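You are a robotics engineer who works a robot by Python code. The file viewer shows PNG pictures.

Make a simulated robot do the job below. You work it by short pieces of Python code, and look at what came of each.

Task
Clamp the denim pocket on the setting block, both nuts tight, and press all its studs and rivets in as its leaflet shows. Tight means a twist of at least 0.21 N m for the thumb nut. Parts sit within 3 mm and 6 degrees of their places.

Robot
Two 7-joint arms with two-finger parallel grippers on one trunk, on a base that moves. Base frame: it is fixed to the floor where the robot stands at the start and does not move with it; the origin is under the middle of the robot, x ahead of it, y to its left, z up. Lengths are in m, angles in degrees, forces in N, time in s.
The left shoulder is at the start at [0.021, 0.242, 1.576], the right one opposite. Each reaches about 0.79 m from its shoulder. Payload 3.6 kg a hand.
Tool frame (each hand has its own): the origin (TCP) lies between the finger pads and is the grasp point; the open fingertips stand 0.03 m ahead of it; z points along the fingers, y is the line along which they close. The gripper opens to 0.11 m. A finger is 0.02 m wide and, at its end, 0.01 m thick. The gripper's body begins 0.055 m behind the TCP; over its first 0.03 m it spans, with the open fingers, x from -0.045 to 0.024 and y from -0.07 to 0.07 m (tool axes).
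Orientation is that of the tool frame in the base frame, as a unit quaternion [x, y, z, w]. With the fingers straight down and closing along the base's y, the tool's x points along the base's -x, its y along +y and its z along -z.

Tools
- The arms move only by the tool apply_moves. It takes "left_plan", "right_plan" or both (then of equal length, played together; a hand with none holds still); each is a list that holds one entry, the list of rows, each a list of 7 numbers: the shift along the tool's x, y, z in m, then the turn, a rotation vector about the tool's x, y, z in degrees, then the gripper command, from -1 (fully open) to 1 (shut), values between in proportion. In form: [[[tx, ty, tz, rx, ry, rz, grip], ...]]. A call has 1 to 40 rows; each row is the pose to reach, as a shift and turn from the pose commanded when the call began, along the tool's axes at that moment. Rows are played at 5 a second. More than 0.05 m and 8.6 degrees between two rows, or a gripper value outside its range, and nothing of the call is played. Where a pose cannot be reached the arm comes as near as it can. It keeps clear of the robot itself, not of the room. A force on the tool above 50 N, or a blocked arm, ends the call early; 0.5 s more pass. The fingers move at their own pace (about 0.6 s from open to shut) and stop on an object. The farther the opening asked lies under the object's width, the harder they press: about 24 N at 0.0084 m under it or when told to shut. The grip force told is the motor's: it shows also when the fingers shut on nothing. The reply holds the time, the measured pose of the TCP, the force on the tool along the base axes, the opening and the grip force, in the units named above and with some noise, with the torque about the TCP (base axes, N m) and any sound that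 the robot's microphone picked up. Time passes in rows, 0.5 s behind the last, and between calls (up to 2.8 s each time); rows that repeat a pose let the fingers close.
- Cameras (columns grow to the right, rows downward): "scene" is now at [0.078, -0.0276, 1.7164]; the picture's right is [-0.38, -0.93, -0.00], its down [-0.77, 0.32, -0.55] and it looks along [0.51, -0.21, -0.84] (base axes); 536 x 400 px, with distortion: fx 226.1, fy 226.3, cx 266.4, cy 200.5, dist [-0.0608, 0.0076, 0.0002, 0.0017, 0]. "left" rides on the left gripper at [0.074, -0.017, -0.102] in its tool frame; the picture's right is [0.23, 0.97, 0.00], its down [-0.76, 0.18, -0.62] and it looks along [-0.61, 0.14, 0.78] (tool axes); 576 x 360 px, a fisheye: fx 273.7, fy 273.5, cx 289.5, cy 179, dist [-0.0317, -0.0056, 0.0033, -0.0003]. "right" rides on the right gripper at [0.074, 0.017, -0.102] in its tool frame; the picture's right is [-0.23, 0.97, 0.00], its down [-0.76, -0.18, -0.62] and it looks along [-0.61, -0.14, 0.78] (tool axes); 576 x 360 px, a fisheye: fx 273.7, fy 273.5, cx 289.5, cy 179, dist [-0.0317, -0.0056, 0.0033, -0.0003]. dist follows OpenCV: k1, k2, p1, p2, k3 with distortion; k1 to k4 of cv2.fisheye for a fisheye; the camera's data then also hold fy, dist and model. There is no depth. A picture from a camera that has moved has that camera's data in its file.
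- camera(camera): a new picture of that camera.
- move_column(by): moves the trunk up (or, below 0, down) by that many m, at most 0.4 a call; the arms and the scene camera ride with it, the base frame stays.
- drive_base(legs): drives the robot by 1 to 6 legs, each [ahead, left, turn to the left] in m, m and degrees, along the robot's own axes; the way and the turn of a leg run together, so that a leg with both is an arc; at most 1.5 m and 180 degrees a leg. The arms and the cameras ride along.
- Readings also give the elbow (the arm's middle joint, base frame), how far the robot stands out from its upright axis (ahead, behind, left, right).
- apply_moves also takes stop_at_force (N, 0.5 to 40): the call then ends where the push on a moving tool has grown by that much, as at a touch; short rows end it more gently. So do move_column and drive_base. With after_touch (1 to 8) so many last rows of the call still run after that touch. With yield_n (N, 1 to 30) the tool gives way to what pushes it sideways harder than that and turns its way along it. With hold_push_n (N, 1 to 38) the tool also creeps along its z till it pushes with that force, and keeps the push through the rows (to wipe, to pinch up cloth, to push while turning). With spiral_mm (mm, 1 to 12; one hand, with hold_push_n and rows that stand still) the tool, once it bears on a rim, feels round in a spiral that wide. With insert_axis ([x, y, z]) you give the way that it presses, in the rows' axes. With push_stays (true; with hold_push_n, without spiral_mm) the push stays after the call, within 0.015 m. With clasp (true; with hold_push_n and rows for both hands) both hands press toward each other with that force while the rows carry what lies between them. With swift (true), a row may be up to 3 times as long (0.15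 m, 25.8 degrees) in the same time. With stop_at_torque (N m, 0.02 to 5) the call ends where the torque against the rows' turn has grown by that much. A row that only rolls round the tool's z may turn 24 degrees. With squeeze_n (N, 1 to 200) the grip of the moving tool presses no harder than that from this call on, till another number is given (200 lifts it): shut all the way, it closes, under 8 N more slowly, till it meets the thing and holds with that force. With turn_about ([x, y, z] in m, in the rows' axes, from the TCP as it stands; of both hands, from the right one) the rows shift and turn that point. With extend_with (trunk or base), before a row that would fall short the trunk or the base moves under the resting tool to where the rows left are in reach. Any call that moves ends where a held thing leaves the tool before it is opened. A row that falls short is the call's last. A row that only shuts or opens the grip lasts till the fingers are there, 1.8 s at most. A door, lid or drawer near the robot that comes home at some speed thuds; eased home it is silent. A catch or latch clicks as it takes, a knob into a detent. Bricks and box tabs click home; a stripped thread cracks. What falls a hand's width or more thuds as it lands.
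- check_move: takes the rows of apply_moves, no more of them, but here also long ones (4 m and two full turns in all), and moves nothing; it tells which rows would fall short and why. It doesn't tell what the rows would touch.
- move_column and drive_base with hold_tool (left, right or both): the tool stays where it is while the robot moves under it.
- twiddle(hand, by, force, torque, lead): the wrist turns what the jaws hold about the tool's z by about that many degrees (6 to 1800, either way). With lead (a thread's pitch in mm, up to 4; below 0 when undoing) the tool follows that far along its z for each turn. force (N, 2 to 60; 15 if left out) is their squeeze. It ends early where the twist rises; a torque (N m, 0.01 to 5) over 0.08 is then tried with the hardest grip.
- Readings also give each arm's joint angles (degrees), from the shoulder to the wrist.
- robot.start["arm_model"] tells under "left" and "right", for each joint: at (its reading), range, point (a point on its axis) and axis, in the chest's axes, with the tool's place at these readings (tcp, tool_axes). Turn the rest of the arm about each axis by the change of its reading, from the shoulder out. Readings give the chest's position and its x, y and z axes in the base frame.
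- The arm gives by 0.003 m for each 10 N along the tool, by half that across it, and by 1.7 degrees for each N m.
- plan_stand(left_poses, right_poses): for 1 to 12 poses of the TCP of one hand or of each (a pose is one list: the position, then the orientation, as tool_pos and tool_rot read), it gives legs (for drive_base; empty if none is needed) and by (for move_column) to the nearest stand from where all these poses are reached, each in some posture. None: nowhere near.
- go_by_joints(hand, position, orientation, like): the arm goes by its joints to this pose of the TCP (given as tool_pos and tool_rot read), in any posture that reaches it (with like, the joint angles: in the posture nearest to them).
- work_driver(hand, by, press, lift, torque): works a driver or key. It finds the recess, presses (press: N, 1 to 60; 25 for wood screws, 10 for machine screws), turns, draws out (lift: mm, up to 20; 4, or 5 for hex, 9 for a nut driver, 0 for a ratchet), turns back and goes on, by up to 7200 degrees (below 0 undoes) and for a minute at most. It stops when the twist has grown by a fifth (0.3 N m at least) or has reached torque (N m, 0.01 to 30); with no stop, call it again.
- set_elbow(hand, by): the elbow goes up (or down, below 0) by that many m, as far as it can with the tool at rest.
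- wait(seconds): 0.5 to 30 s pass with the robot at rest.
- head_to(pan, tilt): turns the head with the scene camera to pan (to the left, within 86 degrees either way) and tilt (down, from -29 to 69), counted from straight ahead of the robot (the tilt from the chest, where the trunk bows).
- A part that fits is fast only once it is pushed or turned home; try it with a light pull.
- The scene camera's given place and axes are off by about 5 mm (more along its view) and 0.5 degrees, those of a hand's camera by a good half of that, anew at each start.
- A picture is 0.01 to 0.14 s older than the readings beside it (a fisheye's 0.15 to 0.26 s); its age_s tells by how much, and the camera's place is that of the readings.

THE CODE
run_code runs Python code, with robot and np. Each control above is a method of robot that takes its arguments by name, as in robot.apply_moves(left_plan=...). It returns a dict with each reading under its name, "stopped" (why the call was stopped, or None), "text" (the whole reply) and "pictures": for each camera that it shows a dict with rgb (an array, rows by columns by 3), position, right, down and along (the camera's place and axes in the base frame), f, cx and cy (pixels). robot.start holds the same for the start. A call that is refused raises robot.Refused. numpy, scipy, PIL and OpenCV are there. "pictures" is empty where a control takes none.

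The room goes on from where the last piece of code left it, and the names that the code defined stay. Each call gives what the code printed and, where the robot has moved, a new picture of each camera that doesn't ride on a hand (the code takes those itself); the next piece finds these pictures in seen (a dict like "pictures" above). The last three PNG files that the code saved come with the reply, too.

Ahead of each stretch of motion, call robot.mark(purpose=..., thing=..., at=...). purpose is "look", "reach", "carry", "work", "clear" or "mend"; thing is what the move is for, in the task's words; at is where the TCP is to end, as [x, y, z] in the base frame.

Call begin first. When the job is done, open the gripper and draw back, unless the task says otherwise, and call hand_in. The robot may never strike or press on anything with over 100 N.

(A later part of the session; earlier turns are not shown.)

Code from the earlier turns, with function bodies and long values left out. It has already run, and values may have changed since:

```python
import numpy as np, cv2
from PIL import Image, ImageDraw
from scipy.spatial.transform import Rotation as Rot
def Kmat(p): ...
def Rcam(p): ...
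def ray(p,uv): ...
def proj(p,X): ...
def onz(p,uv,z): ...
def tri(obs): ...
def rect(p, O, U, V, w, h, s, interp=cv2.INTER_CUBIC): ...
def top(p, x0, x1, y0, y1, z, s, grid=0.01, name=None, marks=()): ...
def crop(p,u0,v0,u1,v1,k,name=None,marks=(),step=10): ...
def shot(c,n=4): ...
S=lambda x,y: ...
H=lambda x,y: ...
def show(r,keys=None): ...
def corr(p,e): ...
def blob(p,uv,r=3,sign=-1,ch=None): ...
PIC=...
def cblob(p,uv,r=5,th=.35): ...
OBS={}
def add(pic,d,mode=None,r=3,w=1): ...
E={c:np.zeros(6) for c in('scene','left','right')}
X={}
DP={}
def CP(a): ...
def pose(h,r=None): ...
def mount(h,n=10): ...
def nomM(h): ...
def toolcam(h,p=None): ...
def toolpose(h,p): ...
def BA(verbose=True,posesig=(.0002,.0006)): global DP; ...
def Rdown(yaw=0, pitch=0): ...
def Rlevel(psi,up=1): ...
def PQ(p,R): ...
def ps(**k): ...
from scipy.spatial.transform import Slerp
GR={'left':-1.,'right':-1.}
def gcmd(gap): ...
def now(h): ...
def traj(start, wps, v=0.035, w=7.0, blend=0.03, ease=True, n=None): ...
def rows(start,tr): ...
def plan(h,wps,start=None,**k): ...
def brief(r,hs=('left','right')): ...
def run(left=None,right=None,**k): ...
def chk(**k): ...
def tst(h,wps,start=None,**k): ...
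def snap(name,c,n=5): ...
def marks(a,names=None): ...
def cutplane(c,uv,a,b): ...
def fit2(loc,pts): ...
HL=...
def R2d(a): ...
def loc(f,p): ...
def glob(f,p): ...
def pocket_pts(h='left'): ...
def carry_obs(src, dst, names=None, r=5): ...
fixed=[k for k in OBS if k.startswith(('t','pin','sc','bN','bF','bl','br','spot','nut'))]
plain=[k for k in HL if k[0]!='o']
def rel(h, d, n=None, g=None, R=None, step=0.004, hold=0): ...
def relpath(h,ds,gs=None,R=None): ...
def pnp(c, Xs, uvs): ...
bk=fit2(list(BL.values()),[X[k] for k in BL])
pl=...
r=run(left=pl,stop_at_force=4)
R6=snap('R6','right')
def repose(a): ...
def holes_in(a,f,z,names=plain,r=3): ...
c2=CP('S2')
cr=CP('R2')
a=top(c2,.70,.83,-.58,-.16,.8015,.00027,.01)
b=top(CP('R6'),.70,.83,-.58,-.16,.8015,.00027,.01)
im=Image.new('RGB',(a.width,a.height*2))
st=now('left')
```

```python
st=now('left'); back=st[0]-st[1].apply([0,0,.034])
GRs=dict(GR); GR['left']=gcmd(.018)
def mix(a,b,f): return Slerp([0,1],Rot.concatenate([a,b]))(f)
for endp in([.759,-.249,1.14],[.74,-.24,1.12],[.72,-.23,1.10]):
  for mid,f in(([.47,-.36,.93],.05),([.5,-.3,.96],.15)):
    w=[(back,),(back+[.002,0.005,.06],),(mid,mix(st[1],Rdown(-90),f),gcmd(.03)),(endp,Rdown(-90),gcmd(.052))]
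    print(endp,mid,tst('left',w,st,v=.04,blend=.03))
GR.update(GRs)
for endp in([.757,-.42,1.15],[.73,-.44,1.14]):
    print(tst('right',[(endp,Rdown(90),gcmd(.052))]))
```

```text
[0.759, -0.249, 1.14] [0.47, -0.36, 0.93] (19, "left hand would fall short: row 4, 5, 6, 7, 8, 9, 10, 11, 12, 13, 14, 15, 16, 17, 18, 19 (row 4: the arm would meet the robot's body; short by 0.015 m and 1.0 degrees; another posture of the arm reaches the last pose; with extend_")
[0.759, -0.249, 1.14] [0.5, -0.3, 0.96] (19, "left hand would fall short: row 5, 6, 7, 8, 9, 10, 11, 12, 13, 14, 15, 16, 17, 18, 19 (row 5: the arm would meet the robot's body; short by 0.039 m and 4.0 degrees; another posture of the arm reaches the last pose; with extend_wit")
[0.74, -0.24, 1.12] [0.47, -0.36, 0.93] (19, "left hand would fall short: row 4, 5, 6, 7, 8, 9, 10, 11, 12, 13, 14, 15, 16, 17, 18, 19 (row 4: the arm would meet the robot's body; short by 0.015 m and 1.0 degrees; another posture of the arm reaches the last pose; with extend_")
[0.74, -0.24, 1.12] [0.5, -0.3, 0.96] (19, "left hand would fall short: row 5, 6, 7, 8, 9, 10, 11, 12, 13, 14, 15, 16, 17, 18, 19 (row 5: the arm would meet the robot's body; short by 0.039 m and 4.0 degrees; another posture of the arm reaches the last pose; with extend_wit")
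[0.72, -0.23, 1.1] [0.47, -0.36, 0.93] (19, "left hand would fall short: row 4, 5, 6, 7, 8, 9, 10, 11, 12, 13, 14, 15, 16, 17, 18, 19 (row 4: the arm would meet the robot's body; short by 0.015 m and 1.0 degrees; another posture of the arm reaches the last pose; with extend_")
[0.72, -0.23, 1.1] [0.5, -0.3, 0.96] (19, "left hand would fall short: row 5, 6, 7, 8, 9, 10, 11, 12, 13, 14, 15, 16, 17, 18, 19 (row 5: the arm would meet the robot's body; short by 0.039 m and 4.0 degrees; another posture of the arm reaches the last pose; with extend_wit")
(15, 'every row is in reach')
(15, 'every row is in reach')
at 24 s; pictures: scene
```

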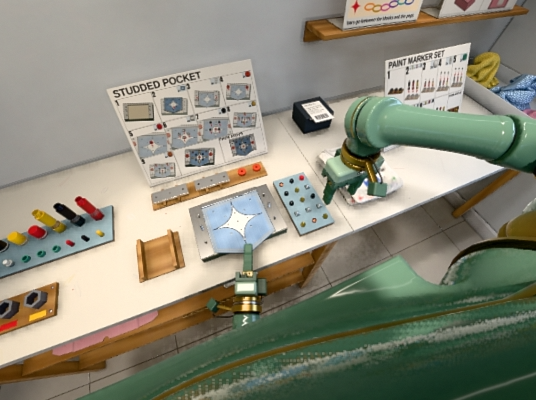

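```python
GR['left']=gcmd(.018)
for endp in([.759,-.249,1.14],[.74,-.24,1.10]):
  for m1,m2,f in(([.455,-.30,.865],[.56,-.22,.96],.2),([.455,-.27,.87],[.58,-.2,.97],.3),([.47,-.34,.87],[.6,-.26,.96],.3),([.47,-.34,.87],[.64,-.24,.98],.5)):
    w=[(back,),(m1,),(m2,mix(st[1],Rdown(-90),f),gcmd(.03)),(endp,Rdown(-90),gcmd(.052))]
    print(endp,m1,m2,tst('left',w,st,v=.04,blend=.03))
GR.update(GRs)
```

```text
[0.759, -0.249, 1.14] [0.455, -0.3, 0.865] [0.56, -0.22, 0.96] (20, 'every row is in reach')
[0.759, -0.249, 1.14] [0.455, -0.27, 0.87] [0.58, -0.2, 0.97] (20, 'every row is in reach')
[0.759, -0.249, 1.14] [0.47, -0.34, 0.87] [0.6, -0.26, 0.96] (19, 'every row is in reach')
[0.759, -0.249, 1.14] [0.47, -0.34, 0.87] [0.64, -0.24, 0.98] (18, 'every row is in reach')
[0.74, -0.24, 1.1] [0.455, -0.3, 0.865] [0.56, -0.22, 0.96] (20, 'every row is in reach')
[0.74, -0.24, 1.1] [0.455, -0.27, 0.87] [0.58, -0.2, 0.97] (20, 'every row is in reach')
[0.74, -0.24, 1.1] [0.47, -0.34, 0.87] [0.6, -0.26, 0.96] (19, 'every row is in reach')
[0.74, -0.24, 1.1] [0.47, -0.34, 0.87] [0.64, -0.24, 0.98] (18, 'every row is in reach')
at 24 s; pictures: scene
```

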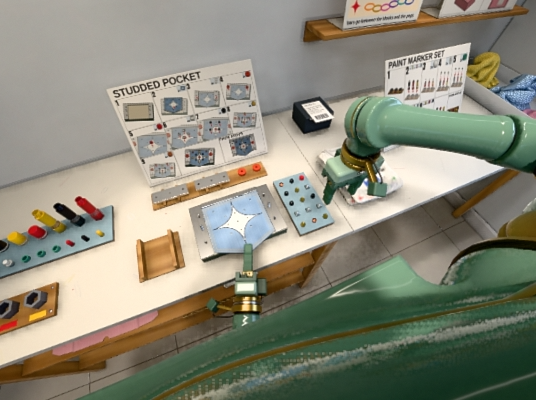

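```python
st=now('left'); back=st[0]-st[1].apply([0,0,.034]); go=gcmd(.018)
tr=[(st[0],st[1],go)]*2+traj((st[0],st[1],go),[(back,st[1],go)],n=3,ease=False)
tr+=traj((back,st[1],go),[(np.array([.455,-.30,.865]),st[1],go),(np.array([.56,-.22,.96]),mix(st[1],Rdown(-90),.2),gcmd(.03)),(np.array([.755,-.245,1.14]),Rdown(-90),gcmd(.05))],v=.04,blend=.04)
pl=rows(st,tr); pr=plan('right',[([.735,-.46,1.15],Rdown(89),gcmd(.05))],n=len(pl)-5); pr=[[0,0,0,0,0,0,GR['right']]]*5+pr
c=robot.check_move(left_plan=[pl],right_plan=[pr]); print(len(pl),c['text'])
if 'short' not in c['text']:
    robot.mark(purpose='clear',thing='denim pocket',at=list(back))
    run(left=pl[:5])
    st=now('left')
    pl=plan('left',[([.455,-.30,.865],),([.56,-.22,.96],mix(st[1],Rdown(-90),.2),gcmd(.03)),([.755,-.245,1.14],Rdown(-91),gcmd(.05))],v=.04,blend=.04)
    pr=plan('right',[([.735,-.46,1.15],Rdown(89),gcmd(.05))],n=len(pl))
    c=robot.check_move(left_plan=[pl],right_plan=[pr]); print(c['text'])
    if 'short' not in c['text']:
        robot.mark(purpose='reach',thing='clamp bars',at=[.755,-.245,.89])
        run(left=pl,right=pr)
L7=snap('L7','left'); R7=snap('R7','right')
crop(L7,0,0,576,300,3,'a.png',step=20); crop(R7,0,0,576,300,3,'b.png',step=20)
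```

```text
24 every row is in reach
t 25.4 stopped: None
  left [ 441.2 -390.6  813.3] rot [ 8.9820e+01 -7.0000e-02 -1.1183e+02] F [-0.5, 0.7, 0.3] T [0.02, -0.01, -0.01] gap 0.018 0.1 J [9.5, 13.8, -84.2, 87.6, -72.9, -73.6, 38.2] el [0.2328, -0.0504, 0.9202]
  > left joints allow a turn about the tool's z of: [260.0, -130.0]
every row is in reach
t 30.6 stopped: None
  left [ 757.2 -245.1 1139.4] rot [  0.13  -0.23 -91.07] F [0.1, 0.8, 0.8] T [-0.01, 0.01, 0.03] gap 0.05 0.2 J [94.4, 4.7, -57.3, 47.9, 124.1, -146.0, 5.4] el [0.5238, -0.0967, 1.2318]
  right [ 734.4 -459.9 1150.3] rot [-1.600e-01  1.000e-02  8.898e+01] F [-0.2, 0.2, -0.8] T [0.02, 0.02, -0.01] gap 0.05 0.1 J [97.0, 13.3, -65.9, 59.5, 134.5, -143.9, 11.7] el [0.5197, -0.6264, 1.2449]
  > left joints allow a turn about the tool's z of: [180.0, -200.0]
  > right joints allow a turn about the tool's z of: [190.0, -190.0]
at 31 s; pictures: scene, a.png, b.png
```

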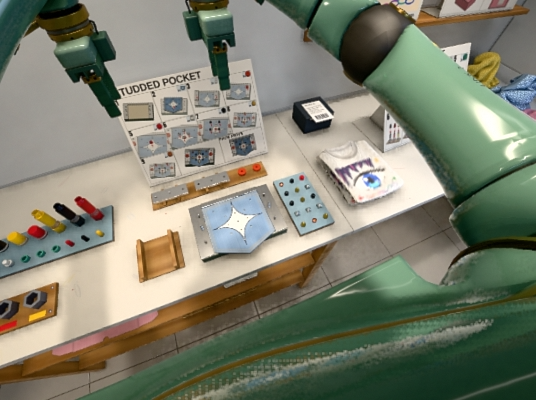

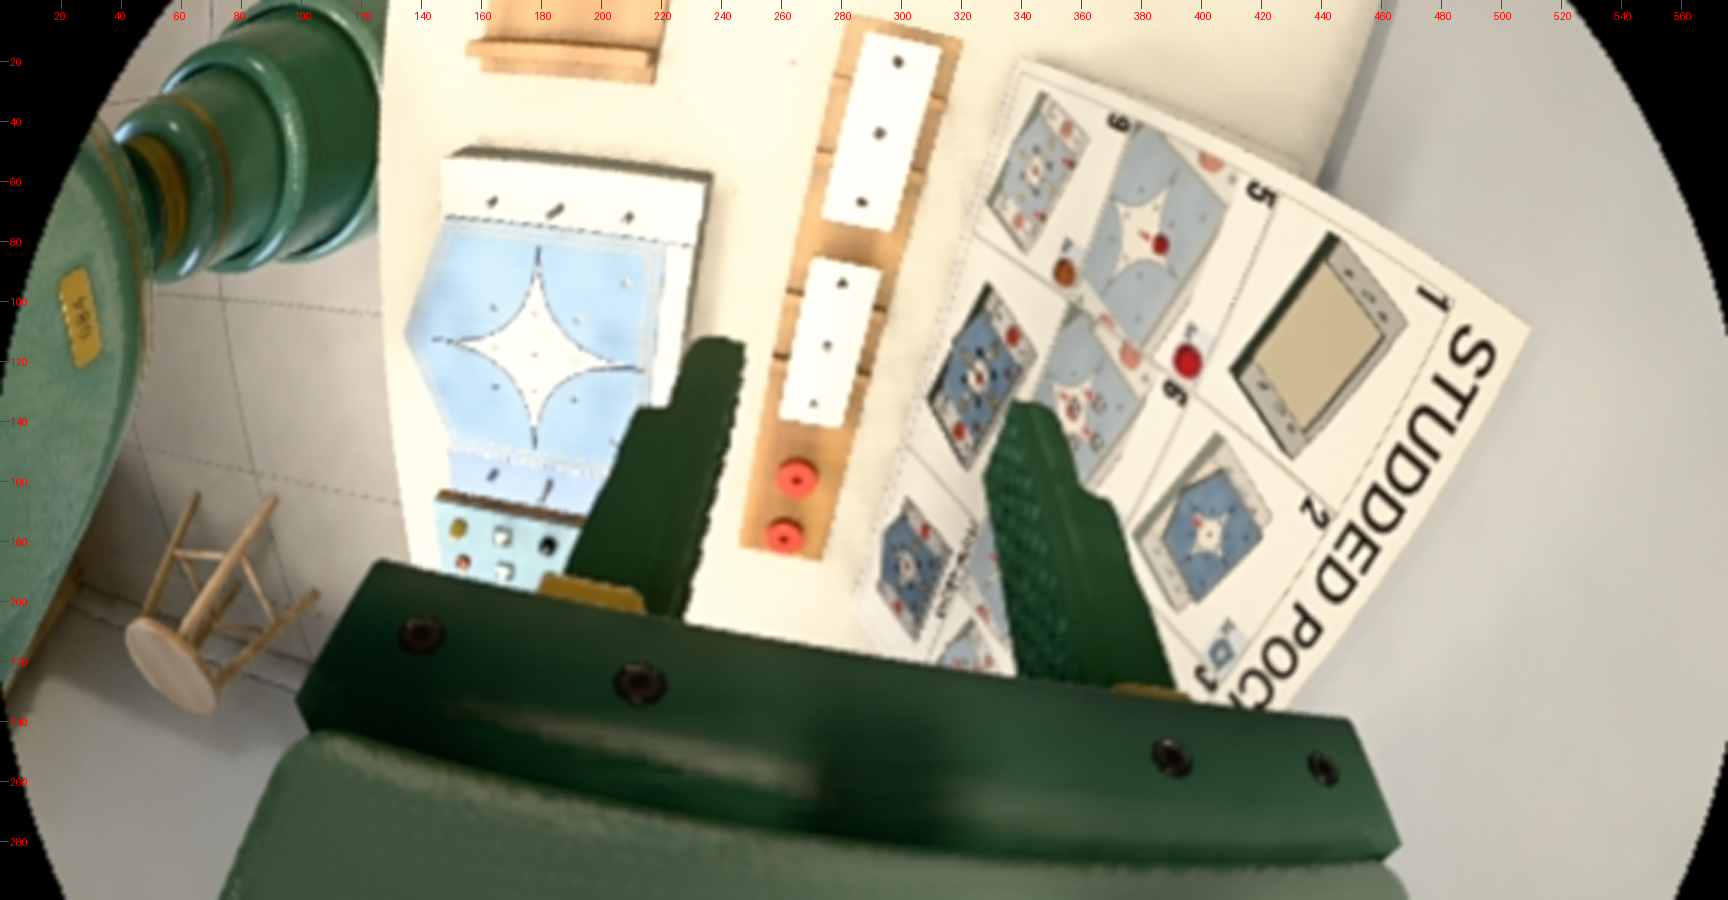

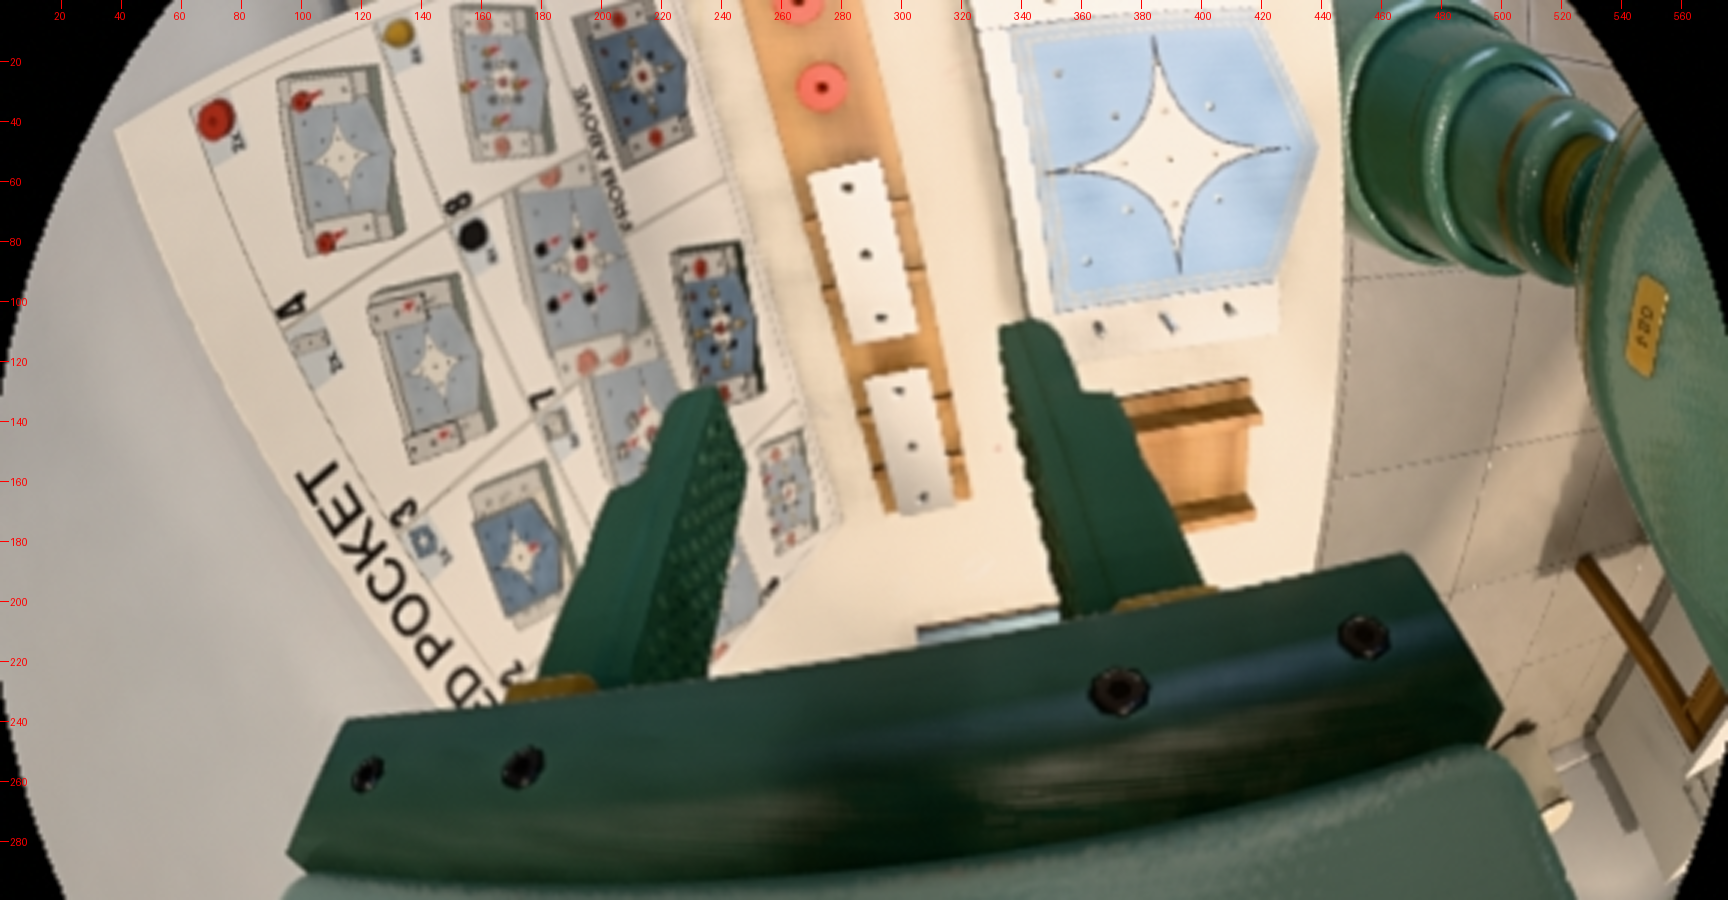

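```python
ims=[]
for a in('L7','R7'):
    A=rect(CP(a),[-.2,-.342,1.1],[1,0,0],[0,0,-1],.8,1.0,.001); im=Image.fromarray(A); d=ImageDraw.Draw(im)
    for x in np.arange(-.1,.6,.1): d.line([((x+.2)*1000,0),((x+.2)*1000,1000)],fill=(255,0,0)); d.text(((x+.2)*1000+2,3),'%.1f'%x,fill=(255,0,0))
    for z in np.arange(.2,1.1,.1): d.line([(0,(1.1-z)*1000),(800,(1.1-z)*1000)],fill=(255,0,0)); d.text((3,(1.1-z)*1000),'%.1f'%z,fill=(255,0,0))
    ims.append(im)
im=Image.new('RGB',(1600,1000)); im.paste(ims[0],(0,0)); im.paste(ims[1],(800,0)); im.save('a.png')
# leaflet, straightened
BLf=np.array([.8247,-.187,.7808]); TLf=np.array([.978,-.190,1.0406]); TRf=np.array([.964,-.608,1.0436])
U=(TRf-TLf)/np.linalg.norm(TRf-TLf); V=(BLf-TLf)/np.linalg.norm(BLf-TLf)
def leaflet(a,name): Image.fromarray(rect(CP(a),TLf,U,V,.42,.305,.00025)).save(name)
leaflet('L7','b.png'); leaflet('R7','c.png')
```

```text
at 31 s; pictures: a.png, b.png, c.png
```

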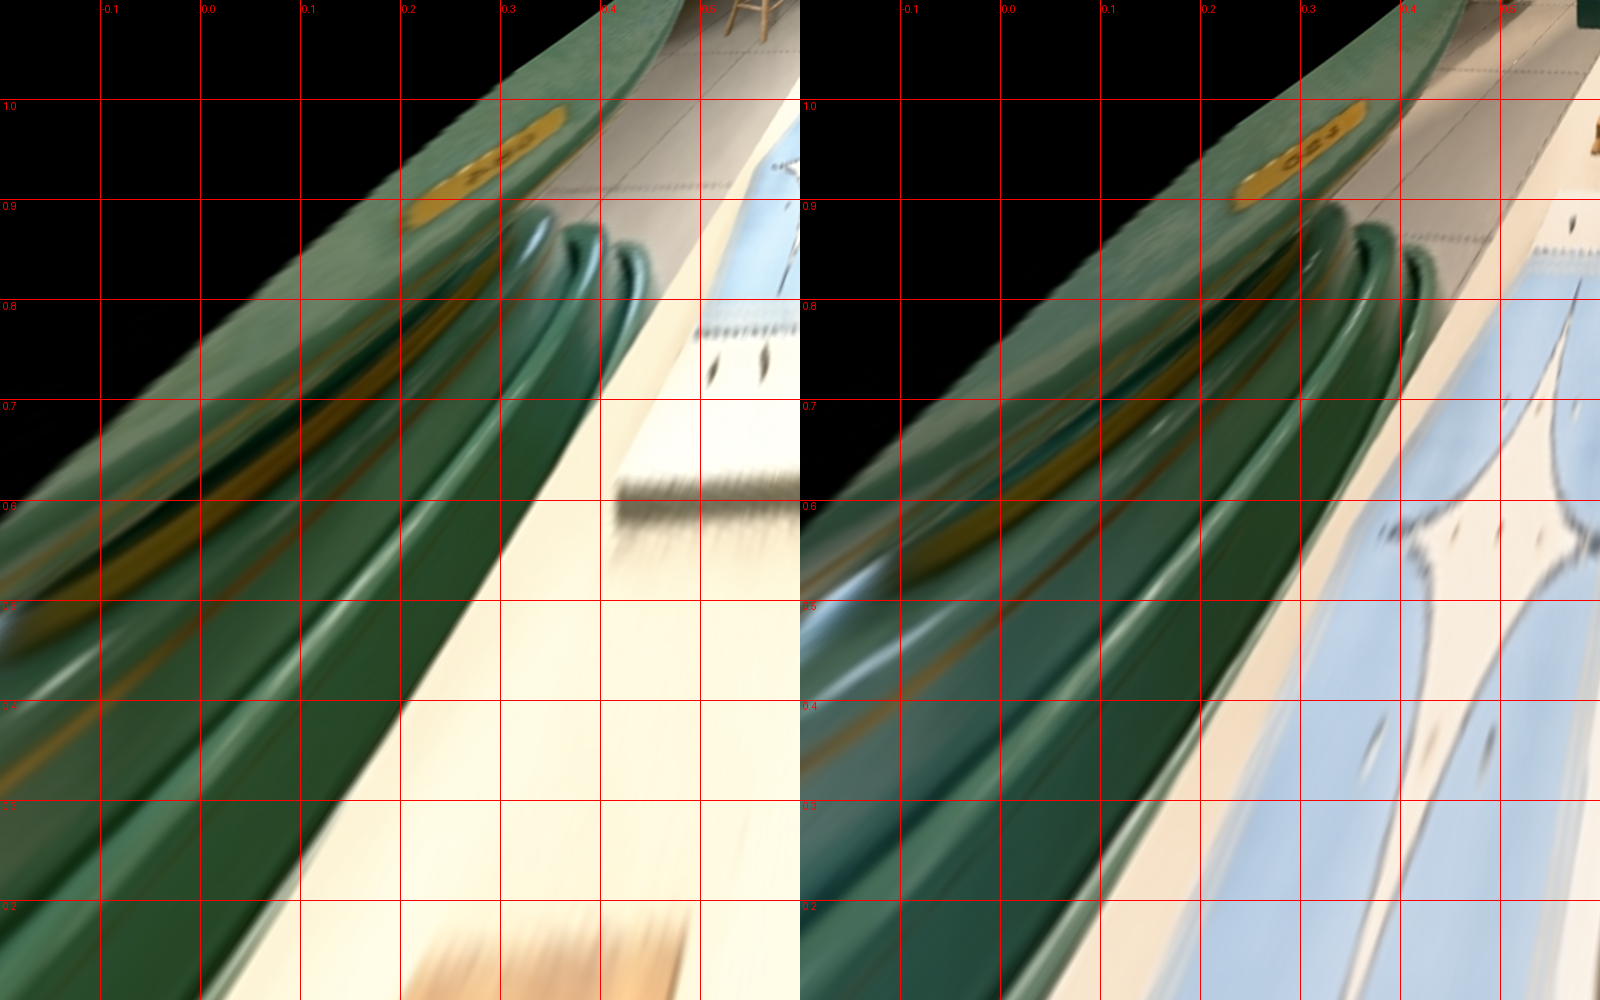

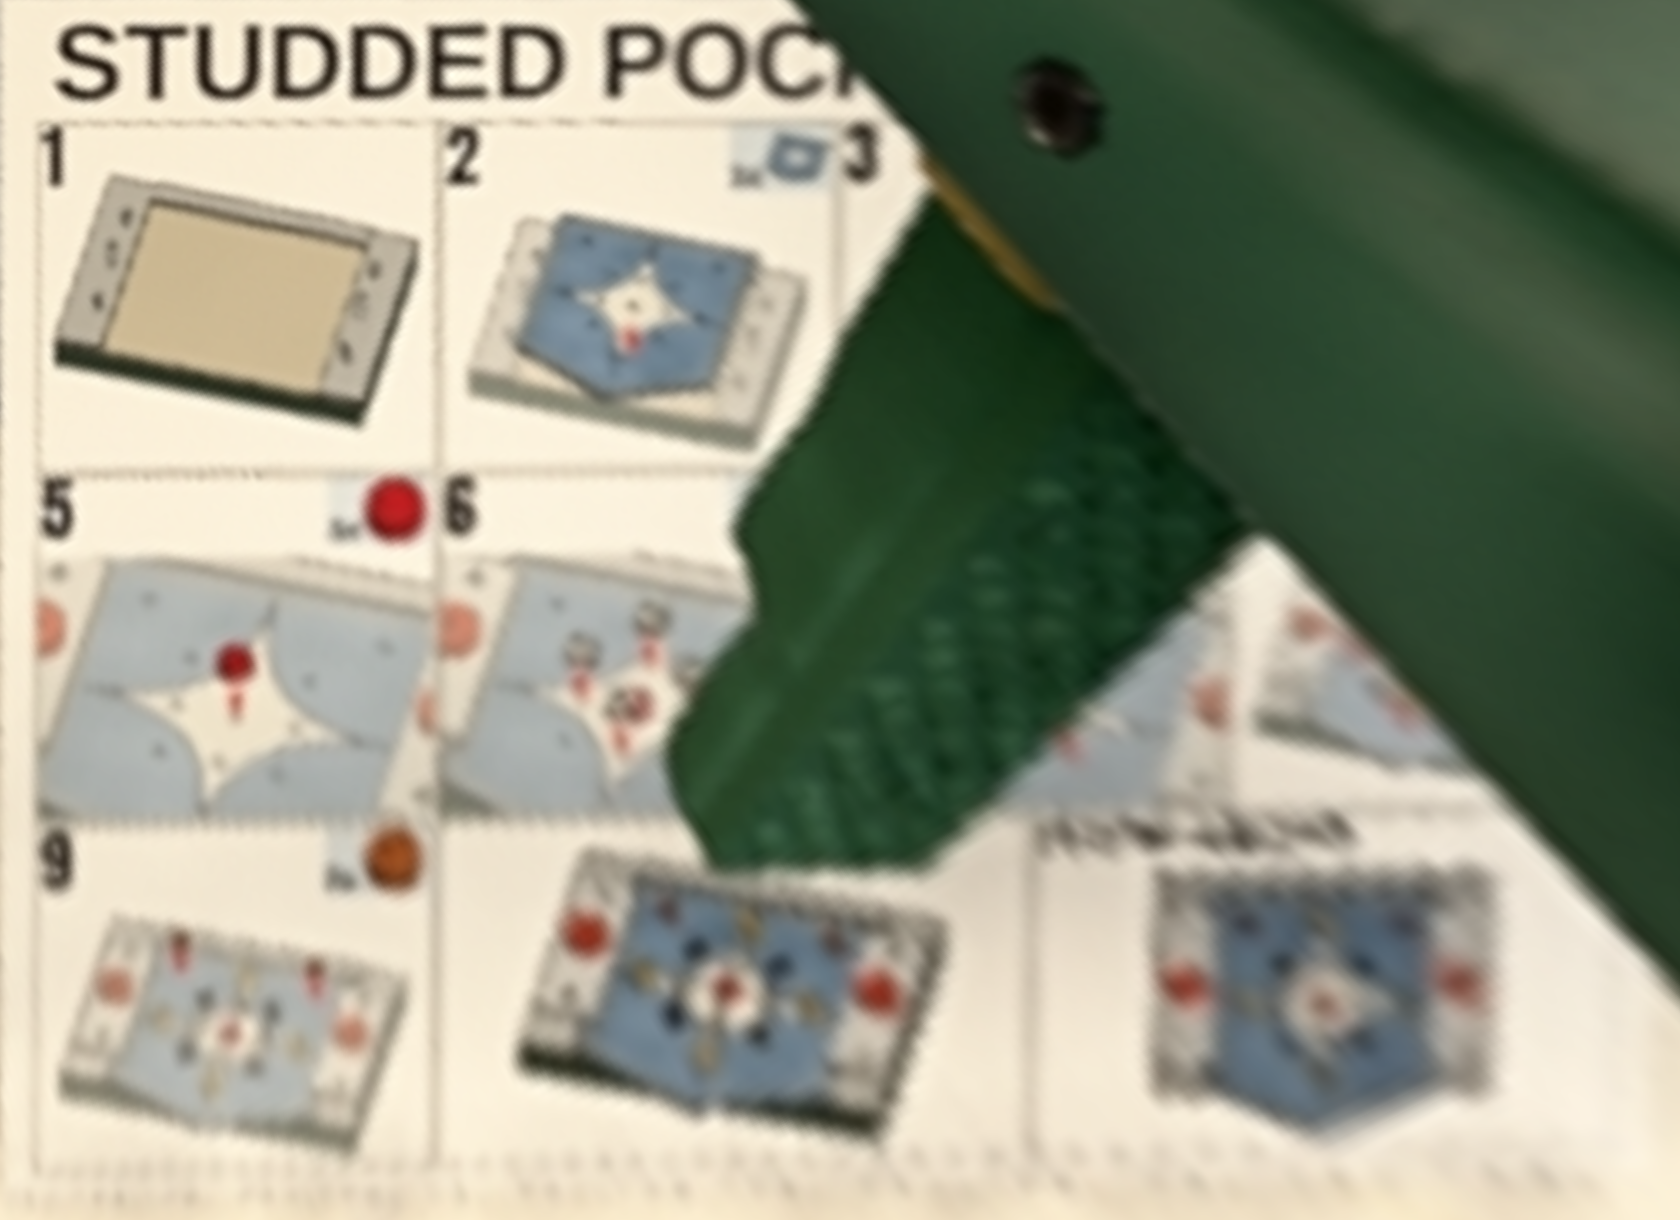

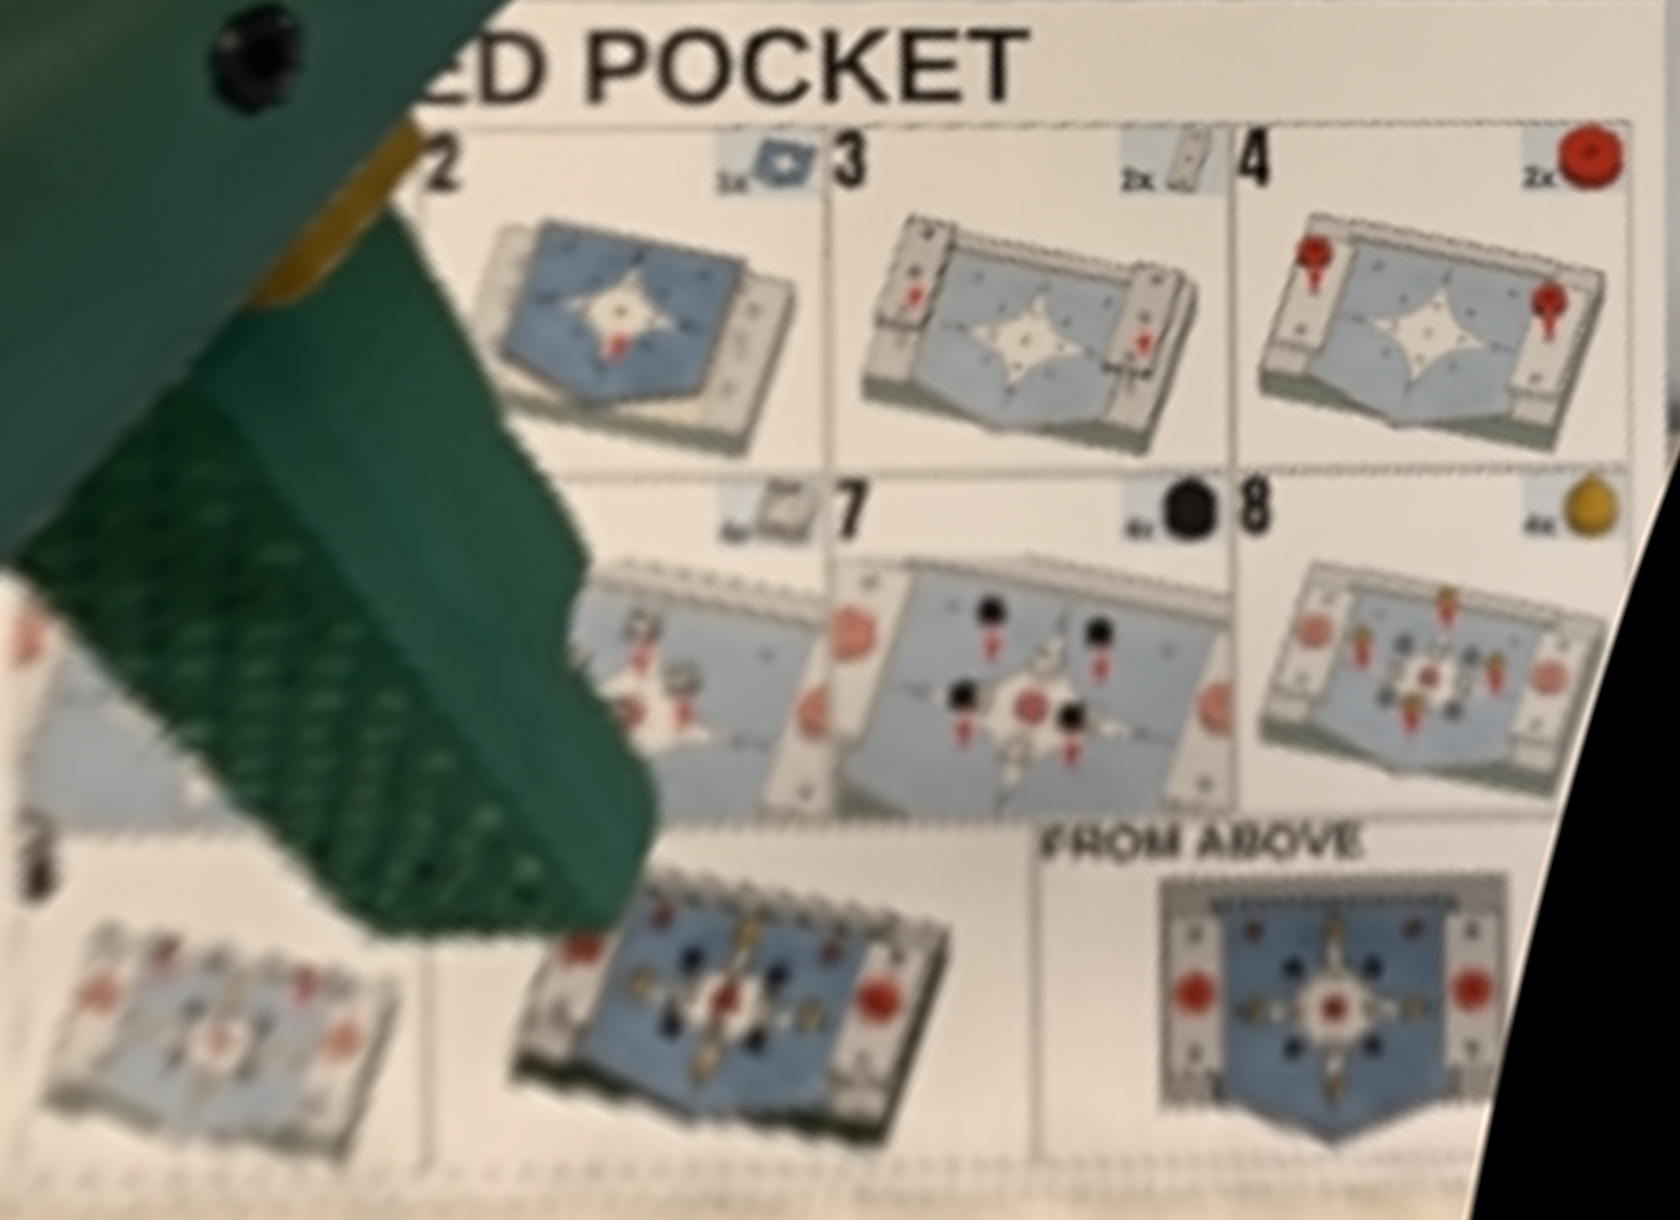

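```python
r=robot.move_column(by=-0.25); show(r)
L8=snap('L8','left'); R8=snap('R8','right'); S8=snap('S8','scene',8)
crop(L8,0,0,576,300,3,'a.png',step=20); crop(R8,0,0,576,300,3,'b.png',step=20); crop(S8,60,40,340,280,6,'c.png')
```

```text
clock: 34.4
left_tool_pos: [0.755, -0.2429, 0.8907]
left_tool_rot: [0.713, 0.701, 0.0, 0.002]
left_contact_force: [0.3, -0.6, -0.1]
left_ft_torque: [0.02, -0.01, -0.02]
left_finger_gap: 0.05
left_finger_force: 0.0
left_joint angles: [121.1, 23.1, -83.3, 85.4, 141.0, -125.0, 16.4]
left_elbow: [0.5991, -0.0022, 1.023]
right_tool_pos: [0.7348, -0.4595, 0.9004]
right_tool_rot: [-0.701, 0.713, -0.001, 0.001]
right_contact_force: [0.0, -0.8, -0.1]
right_ft_torque: [0.03, -0.01, -0.03]
right_finger_gap: 0.05
right_finger_force: 0.1
right_joint angles: [125.6, 28.2, -87.2, 91.7, 143.7, -121.9, 17.5]
right_elbow: [0.5873, -0.7064, 1.043]
trunk travel left (down, up): [-0.094, 0.669]
robot x, y, heading: [0.1481, -0.3433, -0.2]
stands out: [0.66, 0.309, 0.405, 0.428]
chest position: [0.2885, -0.3385, 0.9844]
chest axes: [[0.9237, -0.0023, -0.3832], [0.0024, 1.0, -0.0001], [0.3832, -0.0009, 0.9237]]
head pan, tilt: [-22.2, 56.7]
at 34 s; pictures: scene, a.png, b.png, c.png
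```

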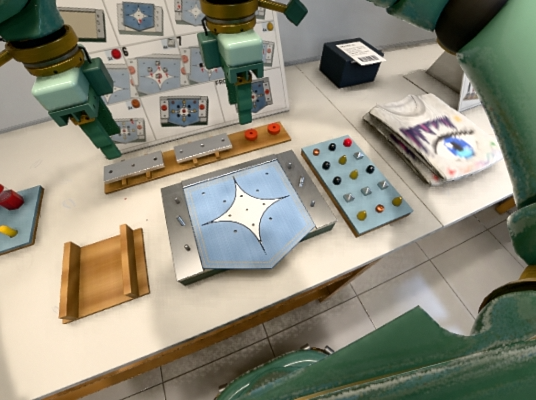

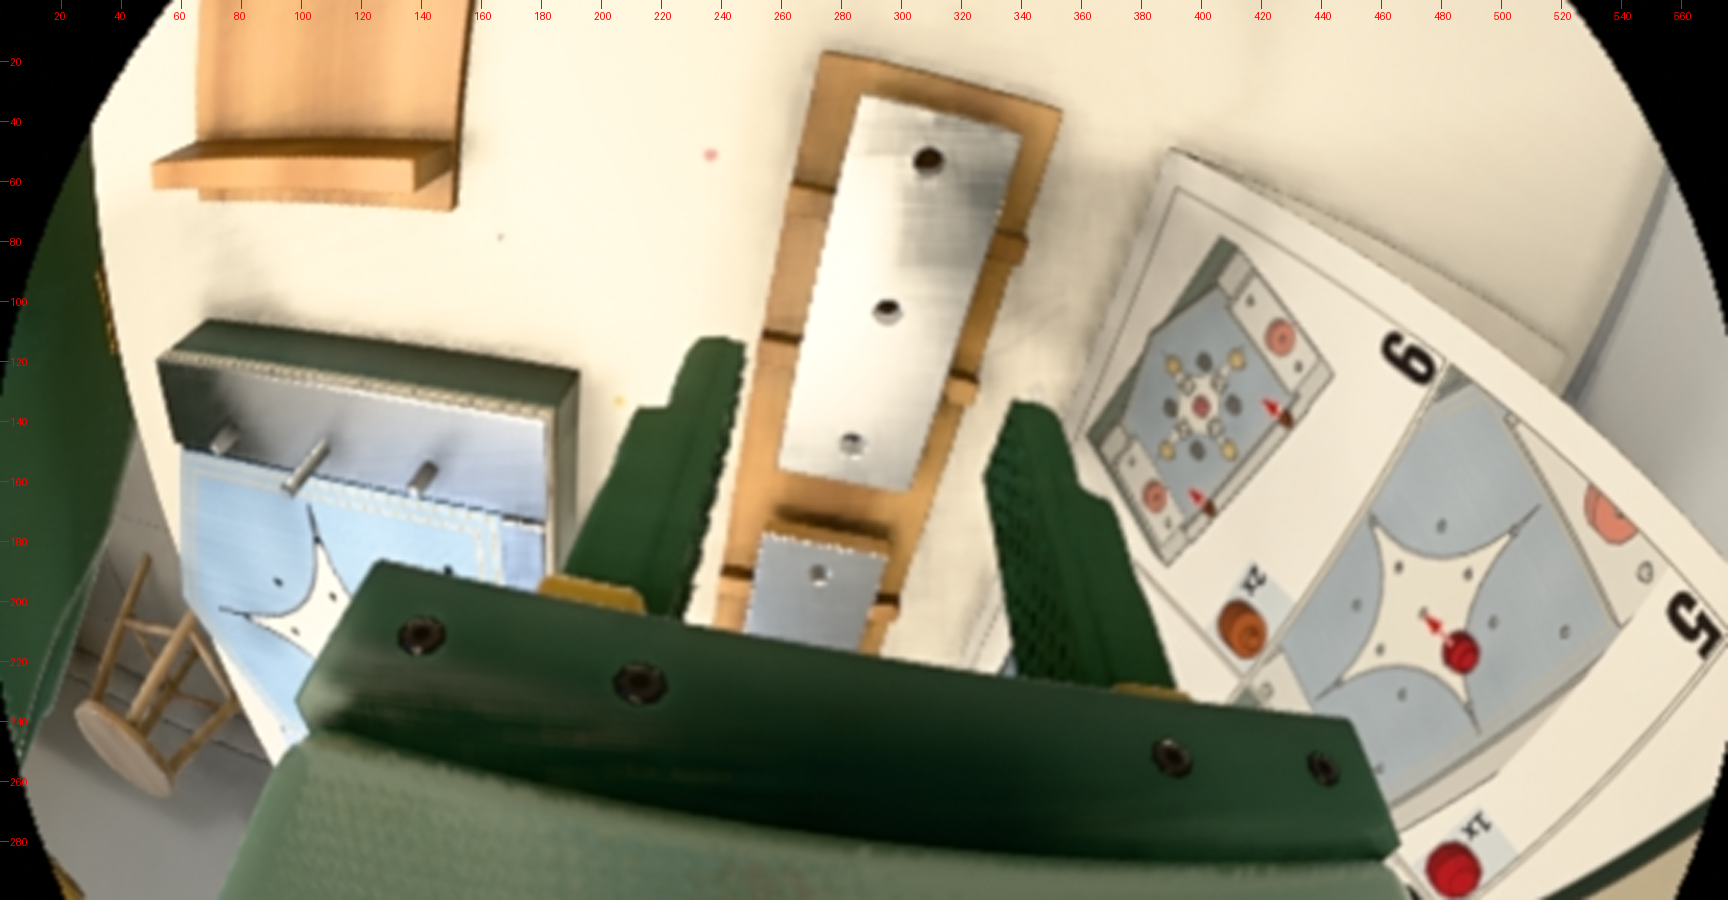

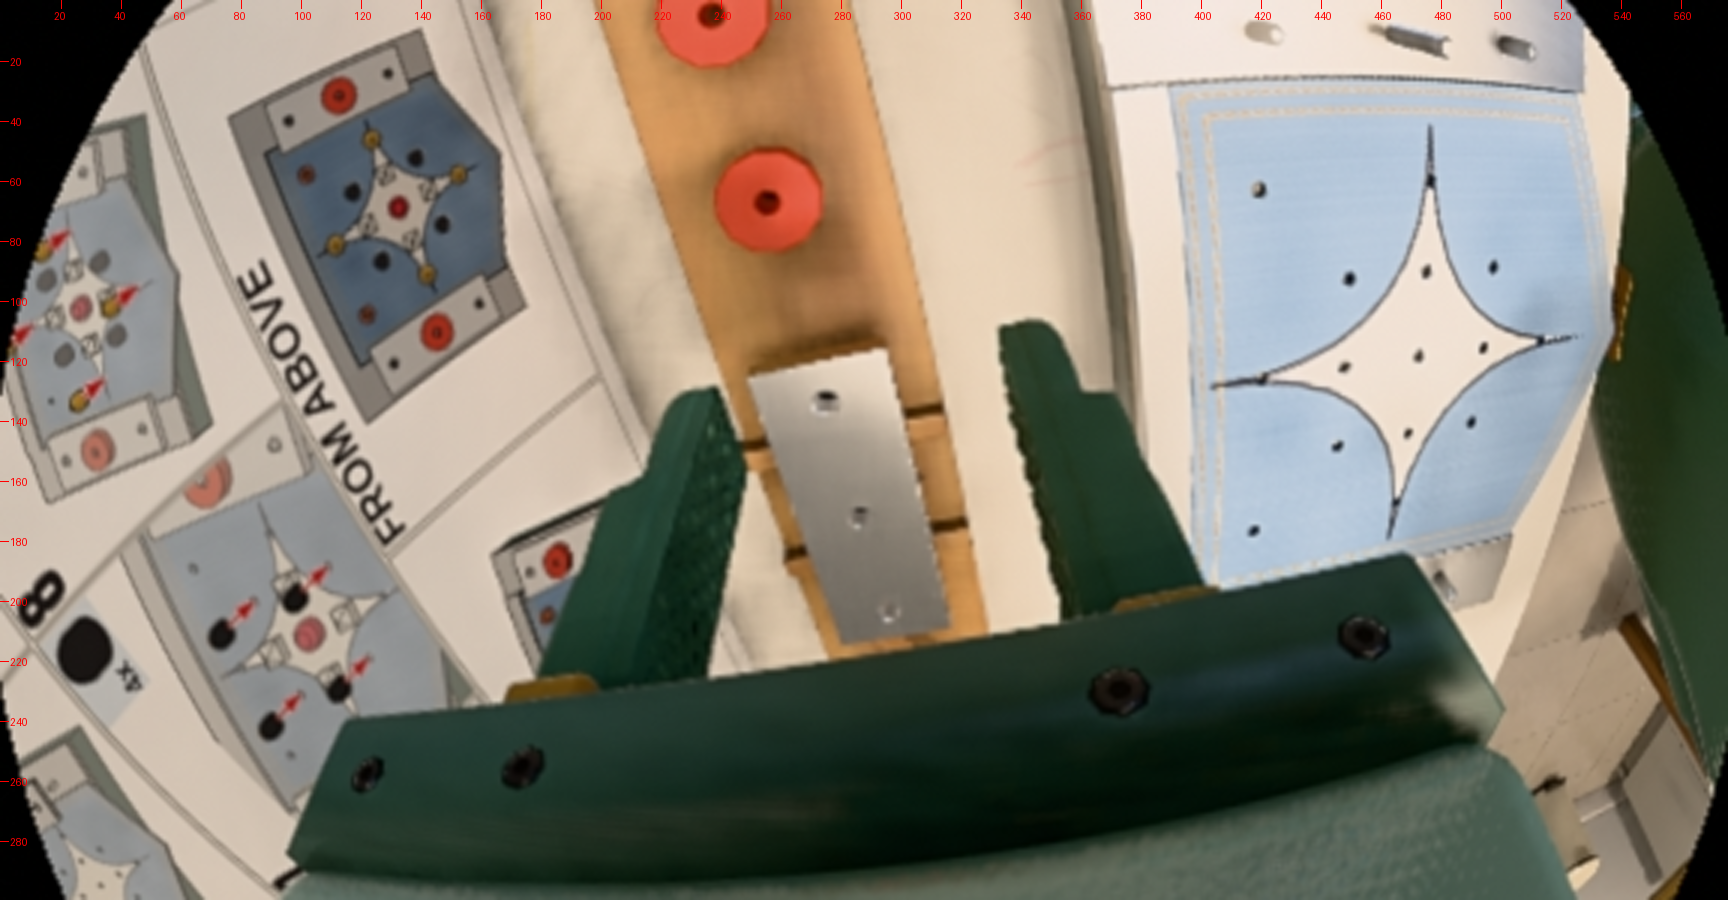

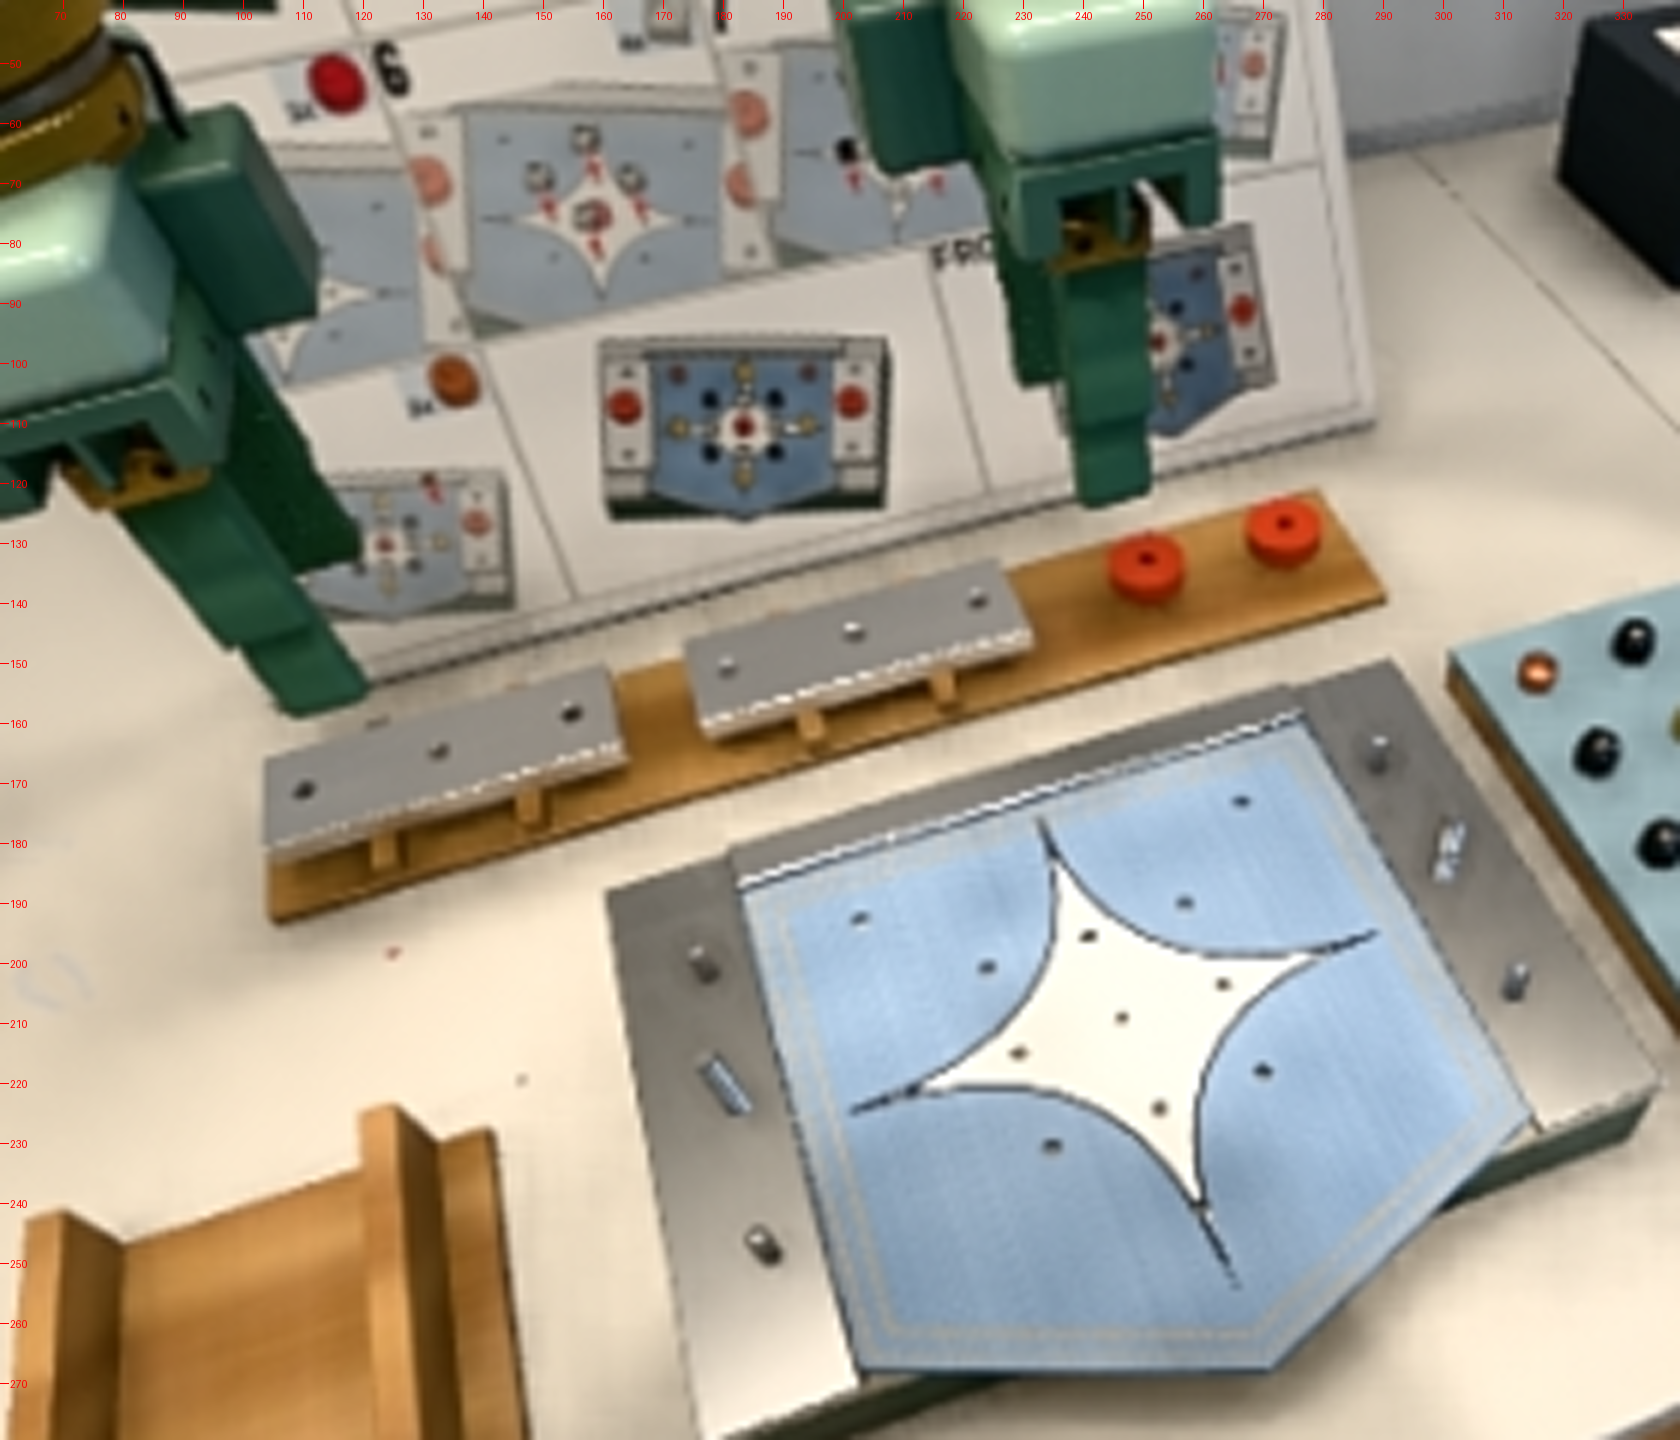

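```python
for k in list(OBS):
    if k.startswith(('h4','h5')): OBS.pop(k); X.pop(k,None)
pp={k:np.r_[glob(bk,HL[k]+[-.012,0]),.8137] for k in HL}
def vis(a,names=None): return [proj(CP(a),X[k]) for k in X if not (k in HL or k[0]=='p' and k[1]!='i')]+[proj(CP(a),v) for v in pp.values()]
crop(L8,45,20,355,225,5,'a.png',marks=vis('L8')); crop(R8,205,0,545,220,5,'b.png',marks=vis('R8')); crop(S8,95,115,400,280,5,'c.png',marks=vis('S8'))
```

```text
at 34 s; pictures: a.png, b.png, c.png
```

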